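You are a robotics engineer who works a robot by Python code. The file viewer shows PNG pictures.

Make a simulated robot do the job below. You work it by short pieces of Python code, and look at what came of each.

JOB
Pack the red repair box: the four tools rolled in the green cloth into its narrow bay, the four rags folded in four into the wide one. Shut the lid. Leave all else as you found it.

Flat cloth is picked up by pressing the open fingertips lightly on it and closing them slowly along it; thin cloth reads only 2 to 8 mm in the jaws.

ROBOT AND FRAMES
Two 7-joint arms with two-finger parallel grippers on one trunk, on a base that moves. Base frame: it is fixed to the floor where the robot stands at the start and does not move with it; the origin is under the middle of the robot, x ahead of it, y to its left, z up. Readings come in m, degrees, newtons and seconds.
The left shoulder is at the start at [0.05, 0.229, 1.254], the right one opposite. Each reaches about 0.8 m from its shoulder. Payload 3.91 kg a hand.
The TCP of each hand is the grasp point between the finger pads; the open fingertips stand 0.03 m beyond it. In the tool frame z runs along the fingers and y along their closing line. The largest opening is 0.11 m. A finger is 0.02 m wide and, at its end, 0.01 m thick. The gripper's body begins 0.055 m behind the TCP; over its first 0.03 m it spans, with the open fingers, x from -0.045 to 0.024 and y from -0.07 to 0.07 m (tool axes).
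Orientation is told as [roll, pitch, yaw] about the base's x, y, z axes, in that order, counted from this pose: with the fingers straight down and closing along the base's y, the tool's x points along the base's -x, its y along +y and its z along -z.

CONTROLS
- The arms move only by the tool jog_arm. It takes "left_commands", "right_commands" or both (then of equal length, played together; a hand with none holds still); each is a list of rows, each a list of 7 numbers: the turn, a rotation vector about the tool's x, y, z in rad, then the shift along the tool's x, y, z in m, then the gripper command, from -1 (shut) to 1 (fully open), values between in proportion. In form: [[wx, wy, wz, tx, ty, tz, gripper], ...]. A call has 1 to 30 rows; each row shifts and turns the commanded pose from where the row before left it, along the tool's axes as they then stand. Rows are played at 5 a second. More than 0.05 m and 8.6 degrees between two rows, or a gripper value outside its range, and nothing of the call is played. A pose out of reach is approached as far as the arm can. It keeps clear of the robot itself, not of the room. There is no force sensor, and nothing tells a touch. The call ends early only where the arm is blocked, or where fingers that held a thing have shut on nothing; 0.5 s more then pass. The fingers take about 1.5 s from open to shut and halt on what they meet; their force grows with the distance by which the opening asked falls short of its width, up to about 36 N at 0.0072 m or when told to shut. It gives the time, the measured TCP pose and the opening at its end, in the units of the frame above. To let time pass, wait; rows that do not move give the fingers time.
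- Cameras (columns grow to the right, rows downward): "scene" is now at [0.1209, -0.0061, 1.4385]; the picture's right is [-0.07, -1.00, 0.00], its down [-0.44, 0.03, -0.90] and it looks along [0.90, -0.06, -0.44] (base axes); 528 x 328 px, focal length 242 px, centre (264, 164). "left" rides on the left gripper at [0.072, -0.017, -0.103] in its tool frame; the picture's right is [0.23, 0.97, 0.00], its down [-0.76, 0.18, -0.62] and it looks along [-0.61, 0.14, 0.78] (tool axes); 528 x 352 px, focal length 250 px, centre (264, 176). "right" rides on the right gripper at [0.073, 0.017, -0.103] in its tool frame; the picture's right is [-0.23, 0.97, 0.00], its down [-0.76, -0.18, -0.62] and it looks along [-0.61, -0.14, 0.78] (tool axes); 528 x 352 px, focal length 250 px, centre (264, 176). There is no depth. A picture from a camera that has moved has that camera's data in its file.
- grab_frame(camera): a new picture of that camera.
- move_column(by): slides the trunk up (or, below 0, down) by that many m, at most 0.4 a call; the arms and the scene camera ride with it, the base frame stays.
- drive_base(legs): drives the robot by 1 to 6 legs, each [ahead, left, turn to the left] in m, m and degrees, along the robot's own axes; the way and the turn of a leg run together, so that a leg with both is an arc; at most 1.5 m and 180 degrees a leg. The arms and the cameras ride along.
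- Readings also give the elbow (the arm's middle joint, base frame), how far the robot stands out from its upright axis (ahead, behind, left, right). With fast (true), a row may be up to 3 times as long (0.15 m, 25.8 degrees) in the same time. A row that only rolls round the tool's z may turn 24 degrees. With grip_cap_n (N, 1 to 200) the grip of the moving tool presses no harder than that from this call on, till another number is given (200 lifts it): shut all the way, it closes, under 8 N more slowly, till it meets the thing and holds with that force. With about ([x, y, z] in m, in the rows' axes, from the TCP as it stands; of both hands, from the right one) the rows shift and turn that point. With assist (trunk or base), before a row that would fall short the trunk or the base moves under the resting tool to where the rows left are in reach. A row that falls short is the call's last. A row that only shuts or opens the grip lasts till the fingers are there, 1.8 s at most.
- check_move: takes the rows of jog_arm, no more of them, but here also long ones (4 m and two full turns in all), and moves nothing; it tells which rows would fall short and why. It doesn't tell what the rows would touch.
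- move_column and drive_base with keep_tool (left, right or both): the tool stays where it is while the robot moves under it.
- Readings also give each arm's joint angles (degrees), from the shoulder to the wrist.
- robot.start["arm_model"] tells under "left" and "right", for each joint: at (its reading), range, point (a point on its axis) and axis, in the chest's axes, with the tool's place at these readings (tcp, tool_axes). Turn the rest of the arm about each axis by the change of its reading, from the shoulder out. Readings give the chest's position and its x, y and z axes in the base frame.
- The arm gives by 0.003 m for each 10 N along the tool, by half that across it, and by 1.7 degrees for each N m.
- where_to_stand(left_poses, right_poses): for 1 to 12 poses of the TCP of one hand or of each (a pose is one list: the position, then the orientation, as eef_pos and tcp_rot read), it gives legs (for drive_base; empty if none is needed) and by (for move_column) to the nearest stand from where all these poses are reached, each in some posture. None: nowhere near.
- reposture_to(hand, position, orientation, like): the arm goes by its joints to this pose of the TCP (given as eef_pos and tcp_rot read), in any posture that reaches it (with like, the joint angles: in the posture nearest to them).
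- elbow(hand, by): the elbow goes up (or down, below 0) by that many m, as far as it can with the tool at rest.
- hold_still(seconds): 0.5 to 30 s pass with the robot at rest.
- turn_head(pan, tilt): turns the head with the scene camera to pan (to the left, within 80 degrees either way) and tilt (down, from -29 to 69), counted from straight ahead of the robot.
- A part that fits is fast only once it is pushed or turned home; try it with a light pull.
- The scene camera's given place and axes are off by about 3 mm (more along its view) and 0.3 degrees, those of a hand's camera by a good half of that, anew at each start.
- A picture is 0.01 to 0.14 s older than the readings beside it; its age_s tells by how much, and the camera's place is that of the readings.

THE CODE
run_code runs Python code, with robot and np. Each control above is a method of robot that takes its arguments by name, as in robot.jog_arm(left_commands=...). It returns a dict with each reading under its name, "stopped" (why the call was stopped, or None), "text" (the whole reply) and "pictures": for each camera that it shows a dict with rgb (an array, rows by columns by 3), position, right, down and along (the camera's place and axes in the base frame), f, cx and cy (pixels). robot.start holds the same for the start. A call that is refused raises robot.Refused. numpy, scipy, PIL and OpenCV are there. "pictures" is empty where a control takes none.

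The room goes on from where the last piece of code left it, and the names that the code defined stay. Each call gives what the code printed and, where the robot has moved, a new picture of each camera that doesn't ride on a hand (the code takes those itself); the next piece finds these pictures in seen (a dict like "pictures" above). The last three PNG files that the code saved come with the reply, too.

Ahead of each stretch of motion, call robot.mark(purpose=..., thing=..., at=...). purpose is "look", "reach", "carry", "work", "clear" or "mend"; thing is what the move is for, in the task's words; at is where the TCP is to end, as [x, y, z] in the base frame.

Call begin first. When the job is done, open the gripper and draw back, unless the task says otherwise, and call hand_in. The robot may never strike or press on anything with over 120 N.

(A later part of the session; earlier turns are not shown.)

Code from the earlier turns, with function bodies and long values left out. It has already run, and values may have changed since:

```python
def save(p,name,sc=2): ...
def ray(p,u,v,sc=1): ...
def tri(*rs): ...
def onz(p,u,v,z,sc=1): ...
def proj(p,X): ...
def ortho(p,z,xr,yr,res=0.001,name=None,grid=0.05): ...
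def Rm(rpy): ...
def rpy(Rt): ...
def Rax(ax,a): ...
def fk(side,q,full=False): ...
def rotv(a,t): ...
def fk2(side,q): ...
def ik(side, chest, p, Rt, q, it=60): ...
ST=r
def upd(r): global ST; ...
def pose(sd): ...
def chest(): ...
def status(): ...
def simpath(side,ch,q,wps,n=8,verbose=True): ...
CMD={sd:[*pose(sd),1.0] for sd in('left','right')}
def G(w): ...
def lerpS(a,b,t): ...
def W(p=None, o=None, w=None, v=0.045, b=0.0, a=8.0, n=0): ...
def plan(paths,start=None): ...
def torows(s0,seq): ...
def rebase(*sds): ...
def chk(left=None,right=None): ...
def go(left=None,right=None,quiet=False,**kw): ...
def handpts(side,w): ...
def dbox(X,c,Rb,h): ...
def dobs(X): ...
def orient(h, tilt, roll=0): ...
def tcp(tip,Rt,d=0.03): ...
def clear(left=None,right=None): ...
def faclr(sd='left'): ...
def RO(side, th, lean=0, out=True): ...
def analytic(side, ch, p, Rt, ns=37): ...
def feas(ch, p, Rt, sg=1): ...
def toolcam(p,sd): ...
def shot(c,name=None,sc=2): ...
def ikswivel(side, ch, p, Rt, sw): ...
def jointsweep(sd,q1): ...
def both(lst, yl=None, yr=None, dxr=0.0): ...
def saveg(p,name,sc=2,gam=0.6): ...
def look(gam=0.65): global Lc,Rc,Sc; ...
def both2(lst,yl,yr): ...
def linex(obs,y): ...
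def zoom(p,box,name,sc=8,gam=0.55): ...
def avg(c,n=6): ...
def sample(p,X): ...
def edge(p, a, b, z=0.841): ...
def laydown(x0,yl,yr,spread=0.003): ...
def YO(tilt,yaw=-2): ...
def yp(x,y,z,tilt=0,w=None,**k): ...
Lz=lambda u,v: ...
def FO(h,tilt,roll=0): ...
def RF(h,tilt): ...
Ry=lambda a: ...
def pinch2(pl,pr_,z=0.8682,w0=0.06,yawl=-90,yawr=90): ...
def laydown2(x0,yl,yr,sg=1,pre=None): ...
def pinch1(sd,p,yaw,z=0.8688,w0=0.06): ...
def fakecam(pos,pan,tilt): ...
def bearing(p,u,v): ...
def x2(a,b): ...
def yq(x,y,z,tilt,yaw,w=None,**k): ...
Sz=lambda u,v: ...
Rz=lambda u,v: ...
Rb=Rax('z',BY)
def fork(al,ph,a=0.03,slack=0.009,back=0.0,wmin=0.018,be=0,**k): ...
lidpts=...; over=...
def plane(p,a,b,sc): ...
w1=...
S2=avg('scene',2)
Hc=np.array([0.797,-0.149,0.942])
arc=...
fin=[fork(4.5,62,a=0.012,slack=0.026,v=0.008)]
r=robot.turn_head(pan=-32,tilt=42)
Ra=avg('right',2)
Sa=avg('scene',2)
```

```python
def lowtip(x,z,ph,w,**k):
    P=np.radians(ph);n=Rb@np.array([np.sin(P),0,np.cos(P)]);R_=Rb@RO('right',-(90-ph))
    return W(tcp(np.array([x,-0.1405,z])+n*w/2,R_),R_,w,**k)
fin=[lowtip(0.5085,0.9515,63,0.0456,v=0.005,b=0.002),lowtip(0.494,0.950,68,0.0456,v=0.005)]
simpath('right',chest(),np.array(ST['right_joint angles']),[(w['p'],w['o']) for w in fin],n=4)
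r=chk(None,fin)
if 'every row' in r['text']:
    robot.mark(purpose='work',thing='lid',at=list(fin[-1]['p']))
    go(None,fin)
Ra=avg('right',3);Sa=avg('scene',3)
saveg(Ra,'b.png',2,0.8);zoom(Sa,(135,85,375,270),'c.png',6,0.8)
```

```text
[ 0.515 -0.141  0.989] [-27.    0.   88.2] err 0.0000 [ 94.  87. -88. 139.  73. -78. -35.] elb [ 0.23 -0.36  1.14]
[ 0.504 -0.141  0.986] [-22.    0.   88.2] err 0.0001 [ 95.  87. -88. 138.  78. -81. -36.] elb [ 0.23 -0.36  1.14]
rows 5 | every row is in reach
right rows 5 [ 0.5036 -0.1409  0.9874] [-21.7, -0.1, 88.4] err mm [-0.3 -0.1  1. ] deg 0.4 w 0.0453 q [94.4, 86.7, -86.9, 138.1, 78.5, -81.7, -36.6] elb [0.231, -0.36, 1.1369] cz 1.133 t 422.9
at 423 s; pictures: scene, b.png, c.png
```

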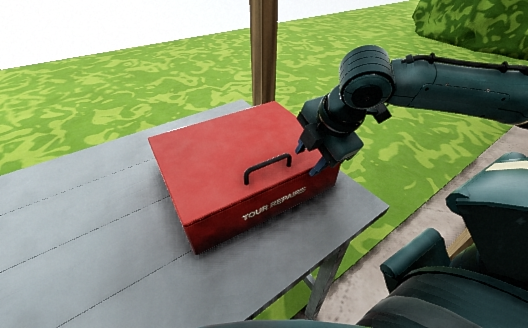

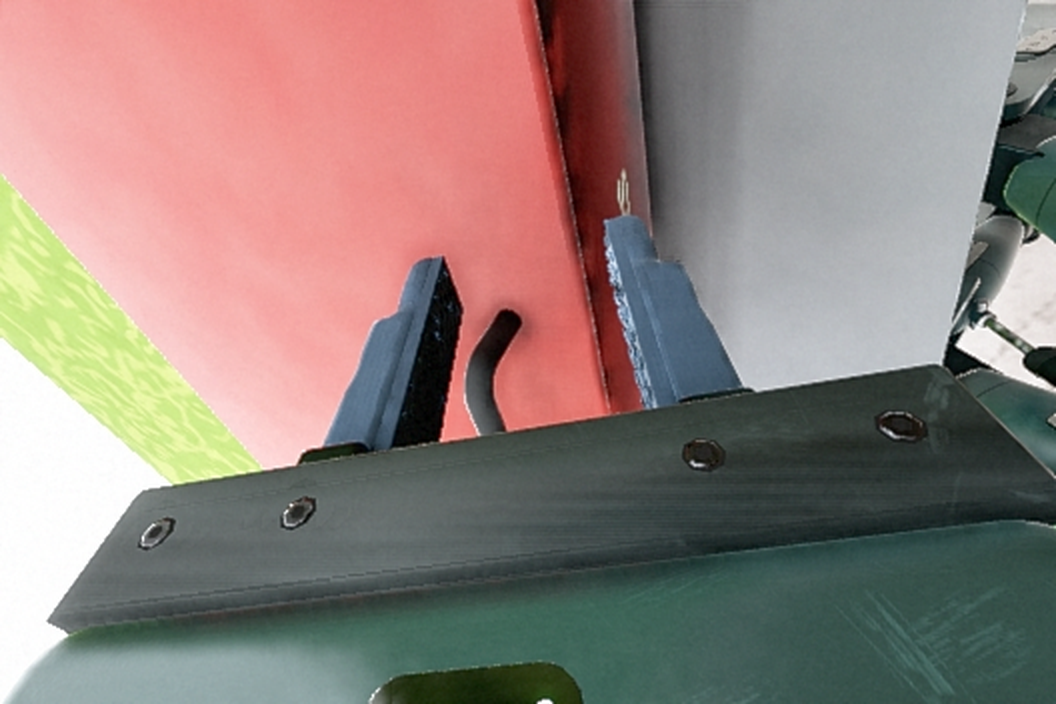

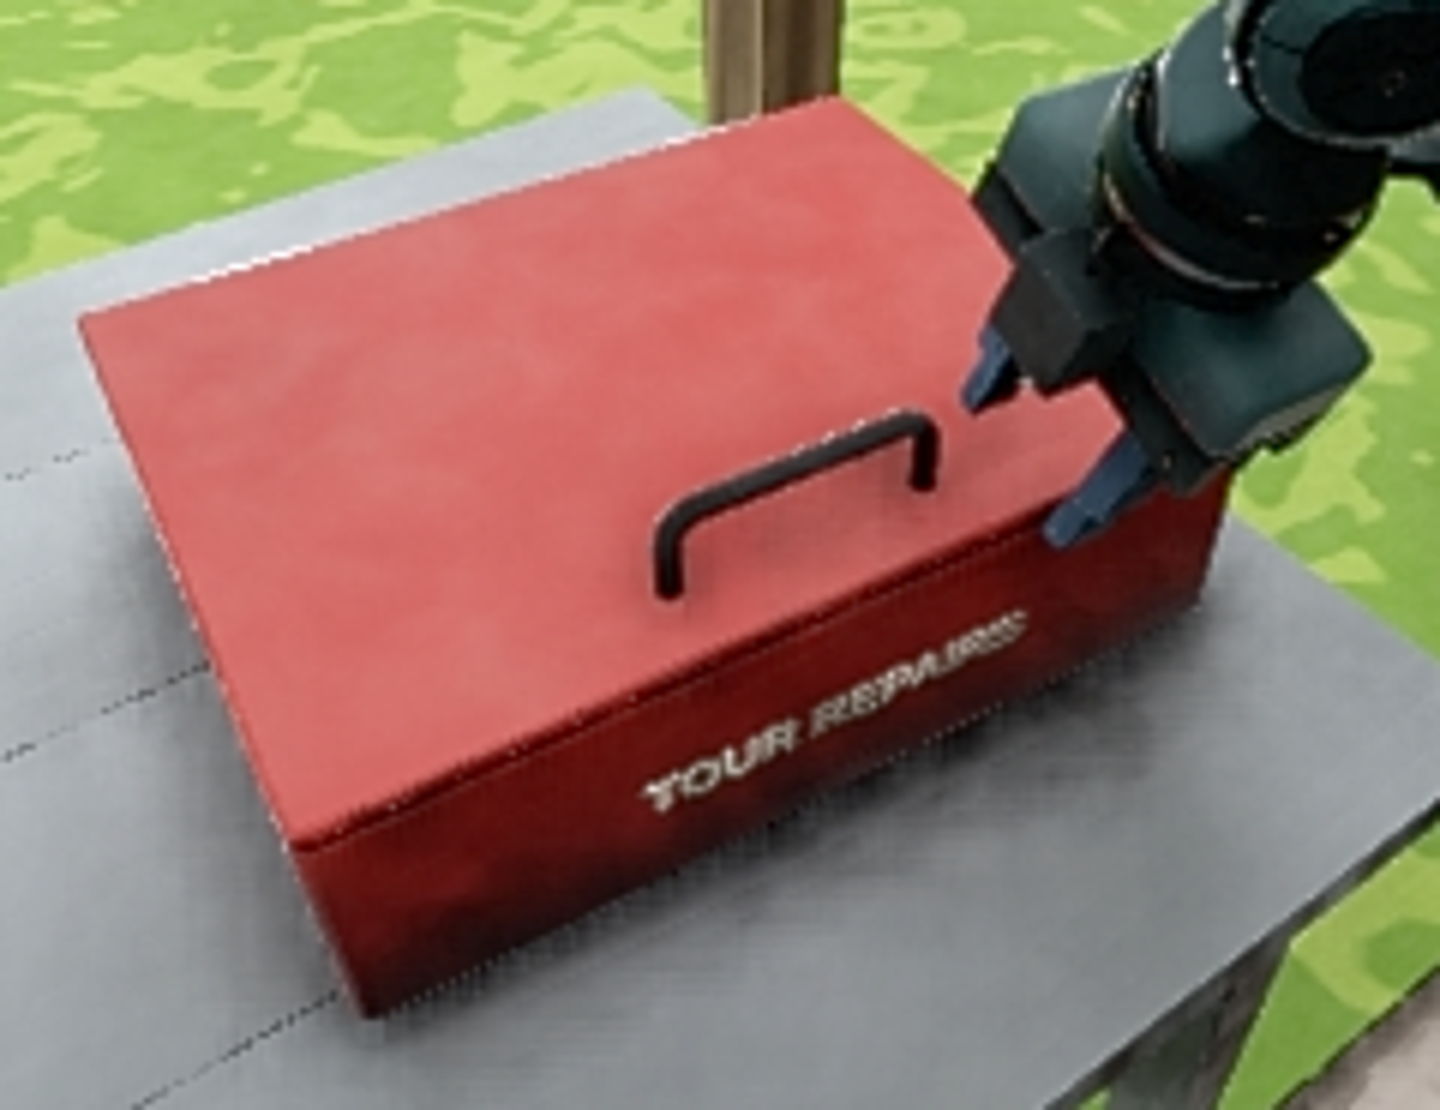

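```python
Sa=avg('scene',8);Ra=avg('right',6)
zoom(Sa,(165,185,245,265),'a.png',13,0.6);zoom(Ra,(230,0,340,210),'b.png',5,0.6)
Sz=lambda u,v:ray(Sa,135+u/6,85+v/6)
def ony(r_,y): o,d=r_;return (o+d*(y-o[1])/d[1]).round(4)
def onx(r_,x): o,d=r_;return (o+d*(x-o[0])/d[0]).round(4)
for n,uv in (('back left top',(81,320)),('front left top',(288,836)),('back right top',(838,97))):
    o,d=Sz(*uv);print(n,[ (o+d*(z-o[2])/d[2]).round(4) for z in (0.942,0.947)])
print('foot front left',onz(Sa,135+365/6,85+1018/6,0.84),'foot front right',onz(Sa,135+1197/6,85+605/6,0.84))
o,d1=Sz(310,850);_,d2=Sz(1040,520);n2=np.cross(d1,d2);n2/=np.linalg.norm(n2)
n1,o1=plane(Ra,(537,0),(608,400),2)
print('front lower edge',np.linalg.solve(np.array([n1,n2,[0,1,0]]),[n1@o1,n2@o,-0.14]))
print('handle foot',tri(ray(Ra,510,320,2),Sz(924,484)))
```

```text
back left top [array([0.806, 0.112, 0.942]), array([0.798 , 0.1123, 0.947 ])]
front left top [array([0.5195, 0.1215, 0.942 ]), array([0.5156, 0.1216, 0.947 ])]
back right top [array([ 0.7977, -0.2577,  0.942 ]), array([ 0.7899, -0.2521,  0.947 ])]
foot front left [0.5168 0.1197 0.84  ] foot front right [ 0.5037 -0.2441  0.84  ]
front lower edge [ 0.50245129 -0.14        0.94480018]
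handle foot (array([ 0.5336, -0.1133,  0.9497]), [0.0009, 0.0009])
at 423 s; pictures: a.png, b.png
```

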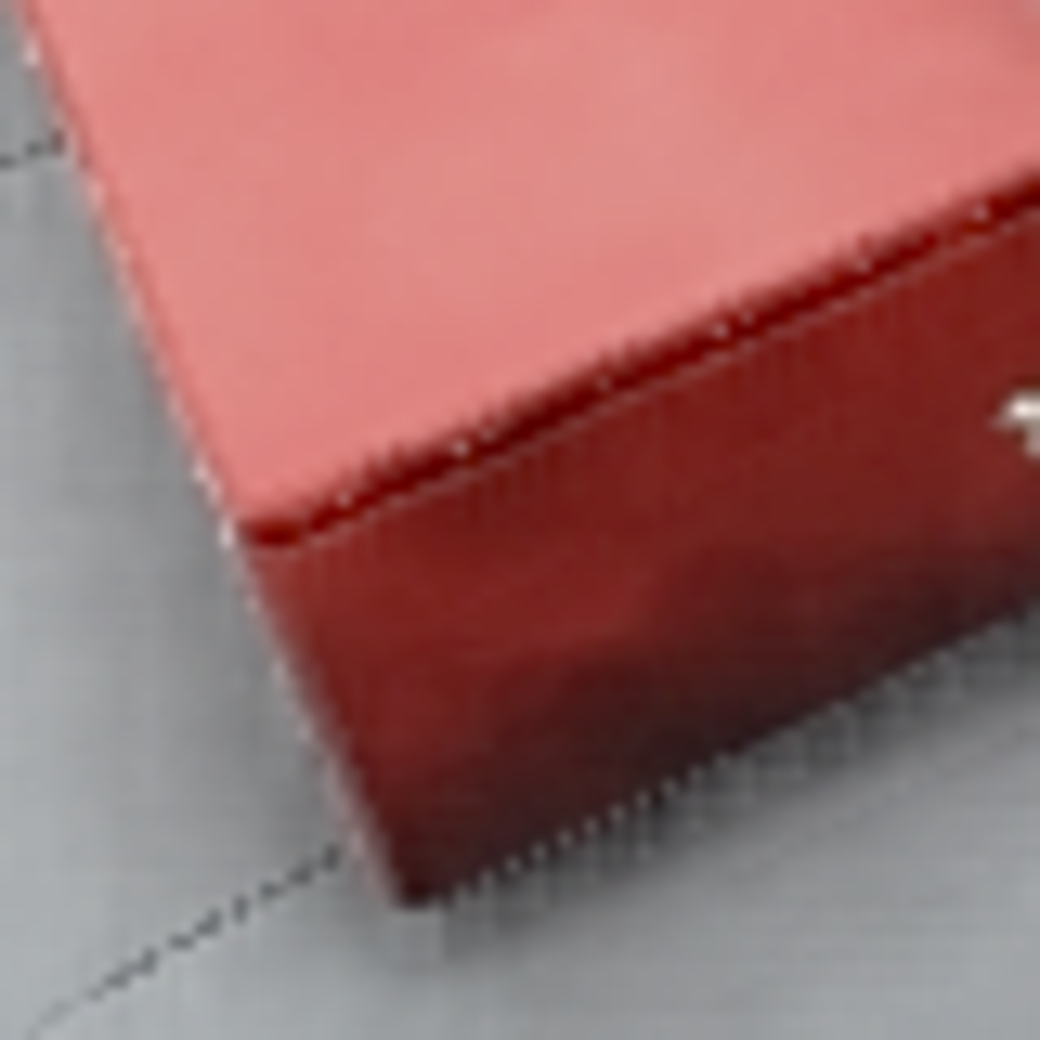

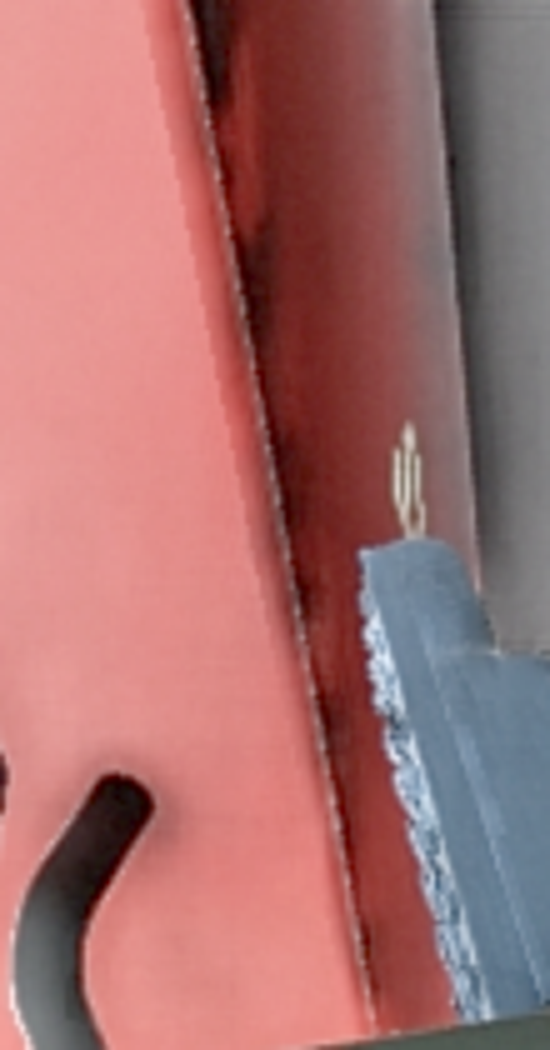

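```python
wr=[W([0.497,-0.141,1.04],Rb@RO('right',-14),0.055,v=0.025,b=0.02),W([0.455,-0.11,1.12],RO('right',0),0.09,v=0.035)]
wl=[W(w=0.055),W(w=0.09)]
simpath('right',chest(),np.array(ST['right_joint angles']),[(w['p'],w['o']) for w in wr],n=4)
r=chk(None,wr)
if 'every row' in r['text']:
    robot.mark(purpose='clear',thing='lid',at=[0.455,-0.11,1.12])
    go(None,wr)
print(ST['chest axes']);status()
Sa=avg('scene',4);saveg(Sa,'c.png',3,0.8);Rc=shot('right');saveg(Rc,'b.png',2,0.8)
```

```text
[ 0.497 -0.141  1.04 ] [-14.    0.   88.2] err 0.0000 [101.  82. -81. 132.  94. -95. -38.] elb [ 0.26 -0.36  1.15]
[ 0.455 -0.11   1.12 ] [ 0.  0. 90.] err 0.0000 [ 116.   71.  -81.  125.  118. -112.  -30.] elb [ 0.3  -0.34  1.19]
rows 5 | every row is in reach
right rows 5 [ 0.4554 -0.1106  1.121 ] [0.0, -0.2, 90.3] err mm [ 0.4 -0.6  1. ] deg 0.4 w 0.0902 q [114.0, 70.5, -78.1, 124.1, 117.9, -112.9, -30.3] elb [0.303, -0.3383, 1.1849] cz 1.1319 t 424.3
[[1.0, -0.0067, 0.0], [0.0067, 1.0, 0.0002], [0.0, -0.0002, 1.0]]
left [0.5812, 0.4247, 0.9747] [-0.3, 0.2, -90.0] w 0.0403 q [119.4, 52.4, -121.1, 109.4, 104.5, -78.2, -39.0] elb [0.382, 0.641, 1.2231]
right [0.4554, -0.1106, 1.121] [0.0, -0.2, 90.3] w 0.0902 q [114.0, 70.5, -78.1, 124.1, 117.9, -112.9, -30.3] elb [0.303, -0.3383, 1.1849]
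base [0.1482, 0.1803, -0.3] chest [0.1472, 0.1778, 1.1319] t 424.3 stopped None
at 424 s; pictures: scene, c.png, b.png
```

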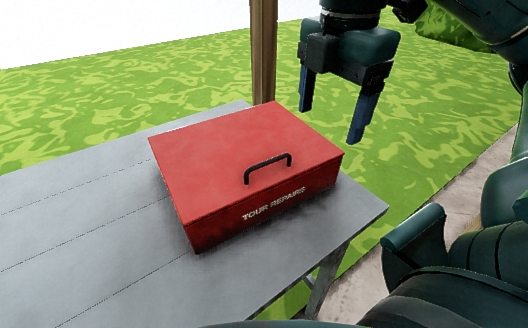

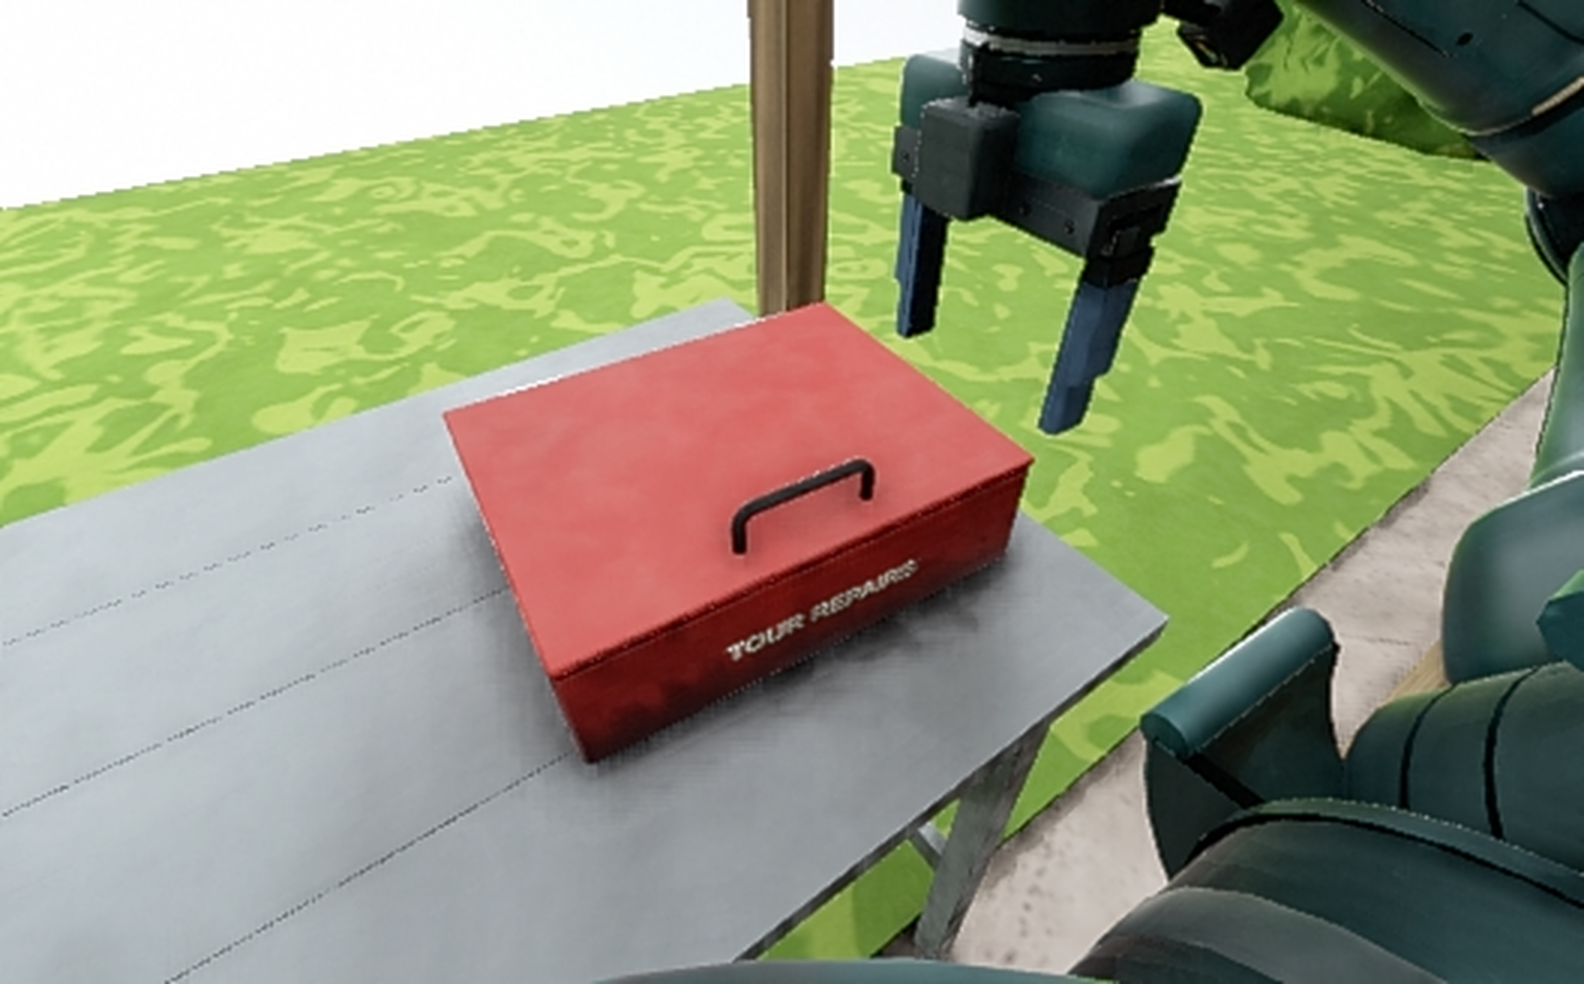

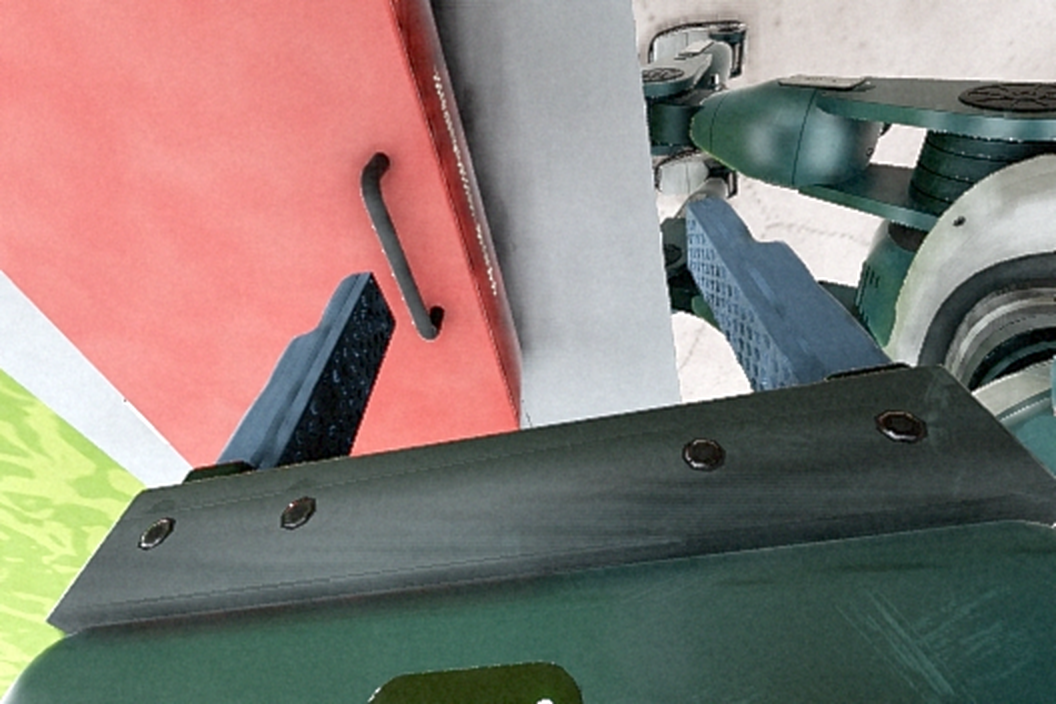

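Request:
hand_in()

```text
Handed in.
```

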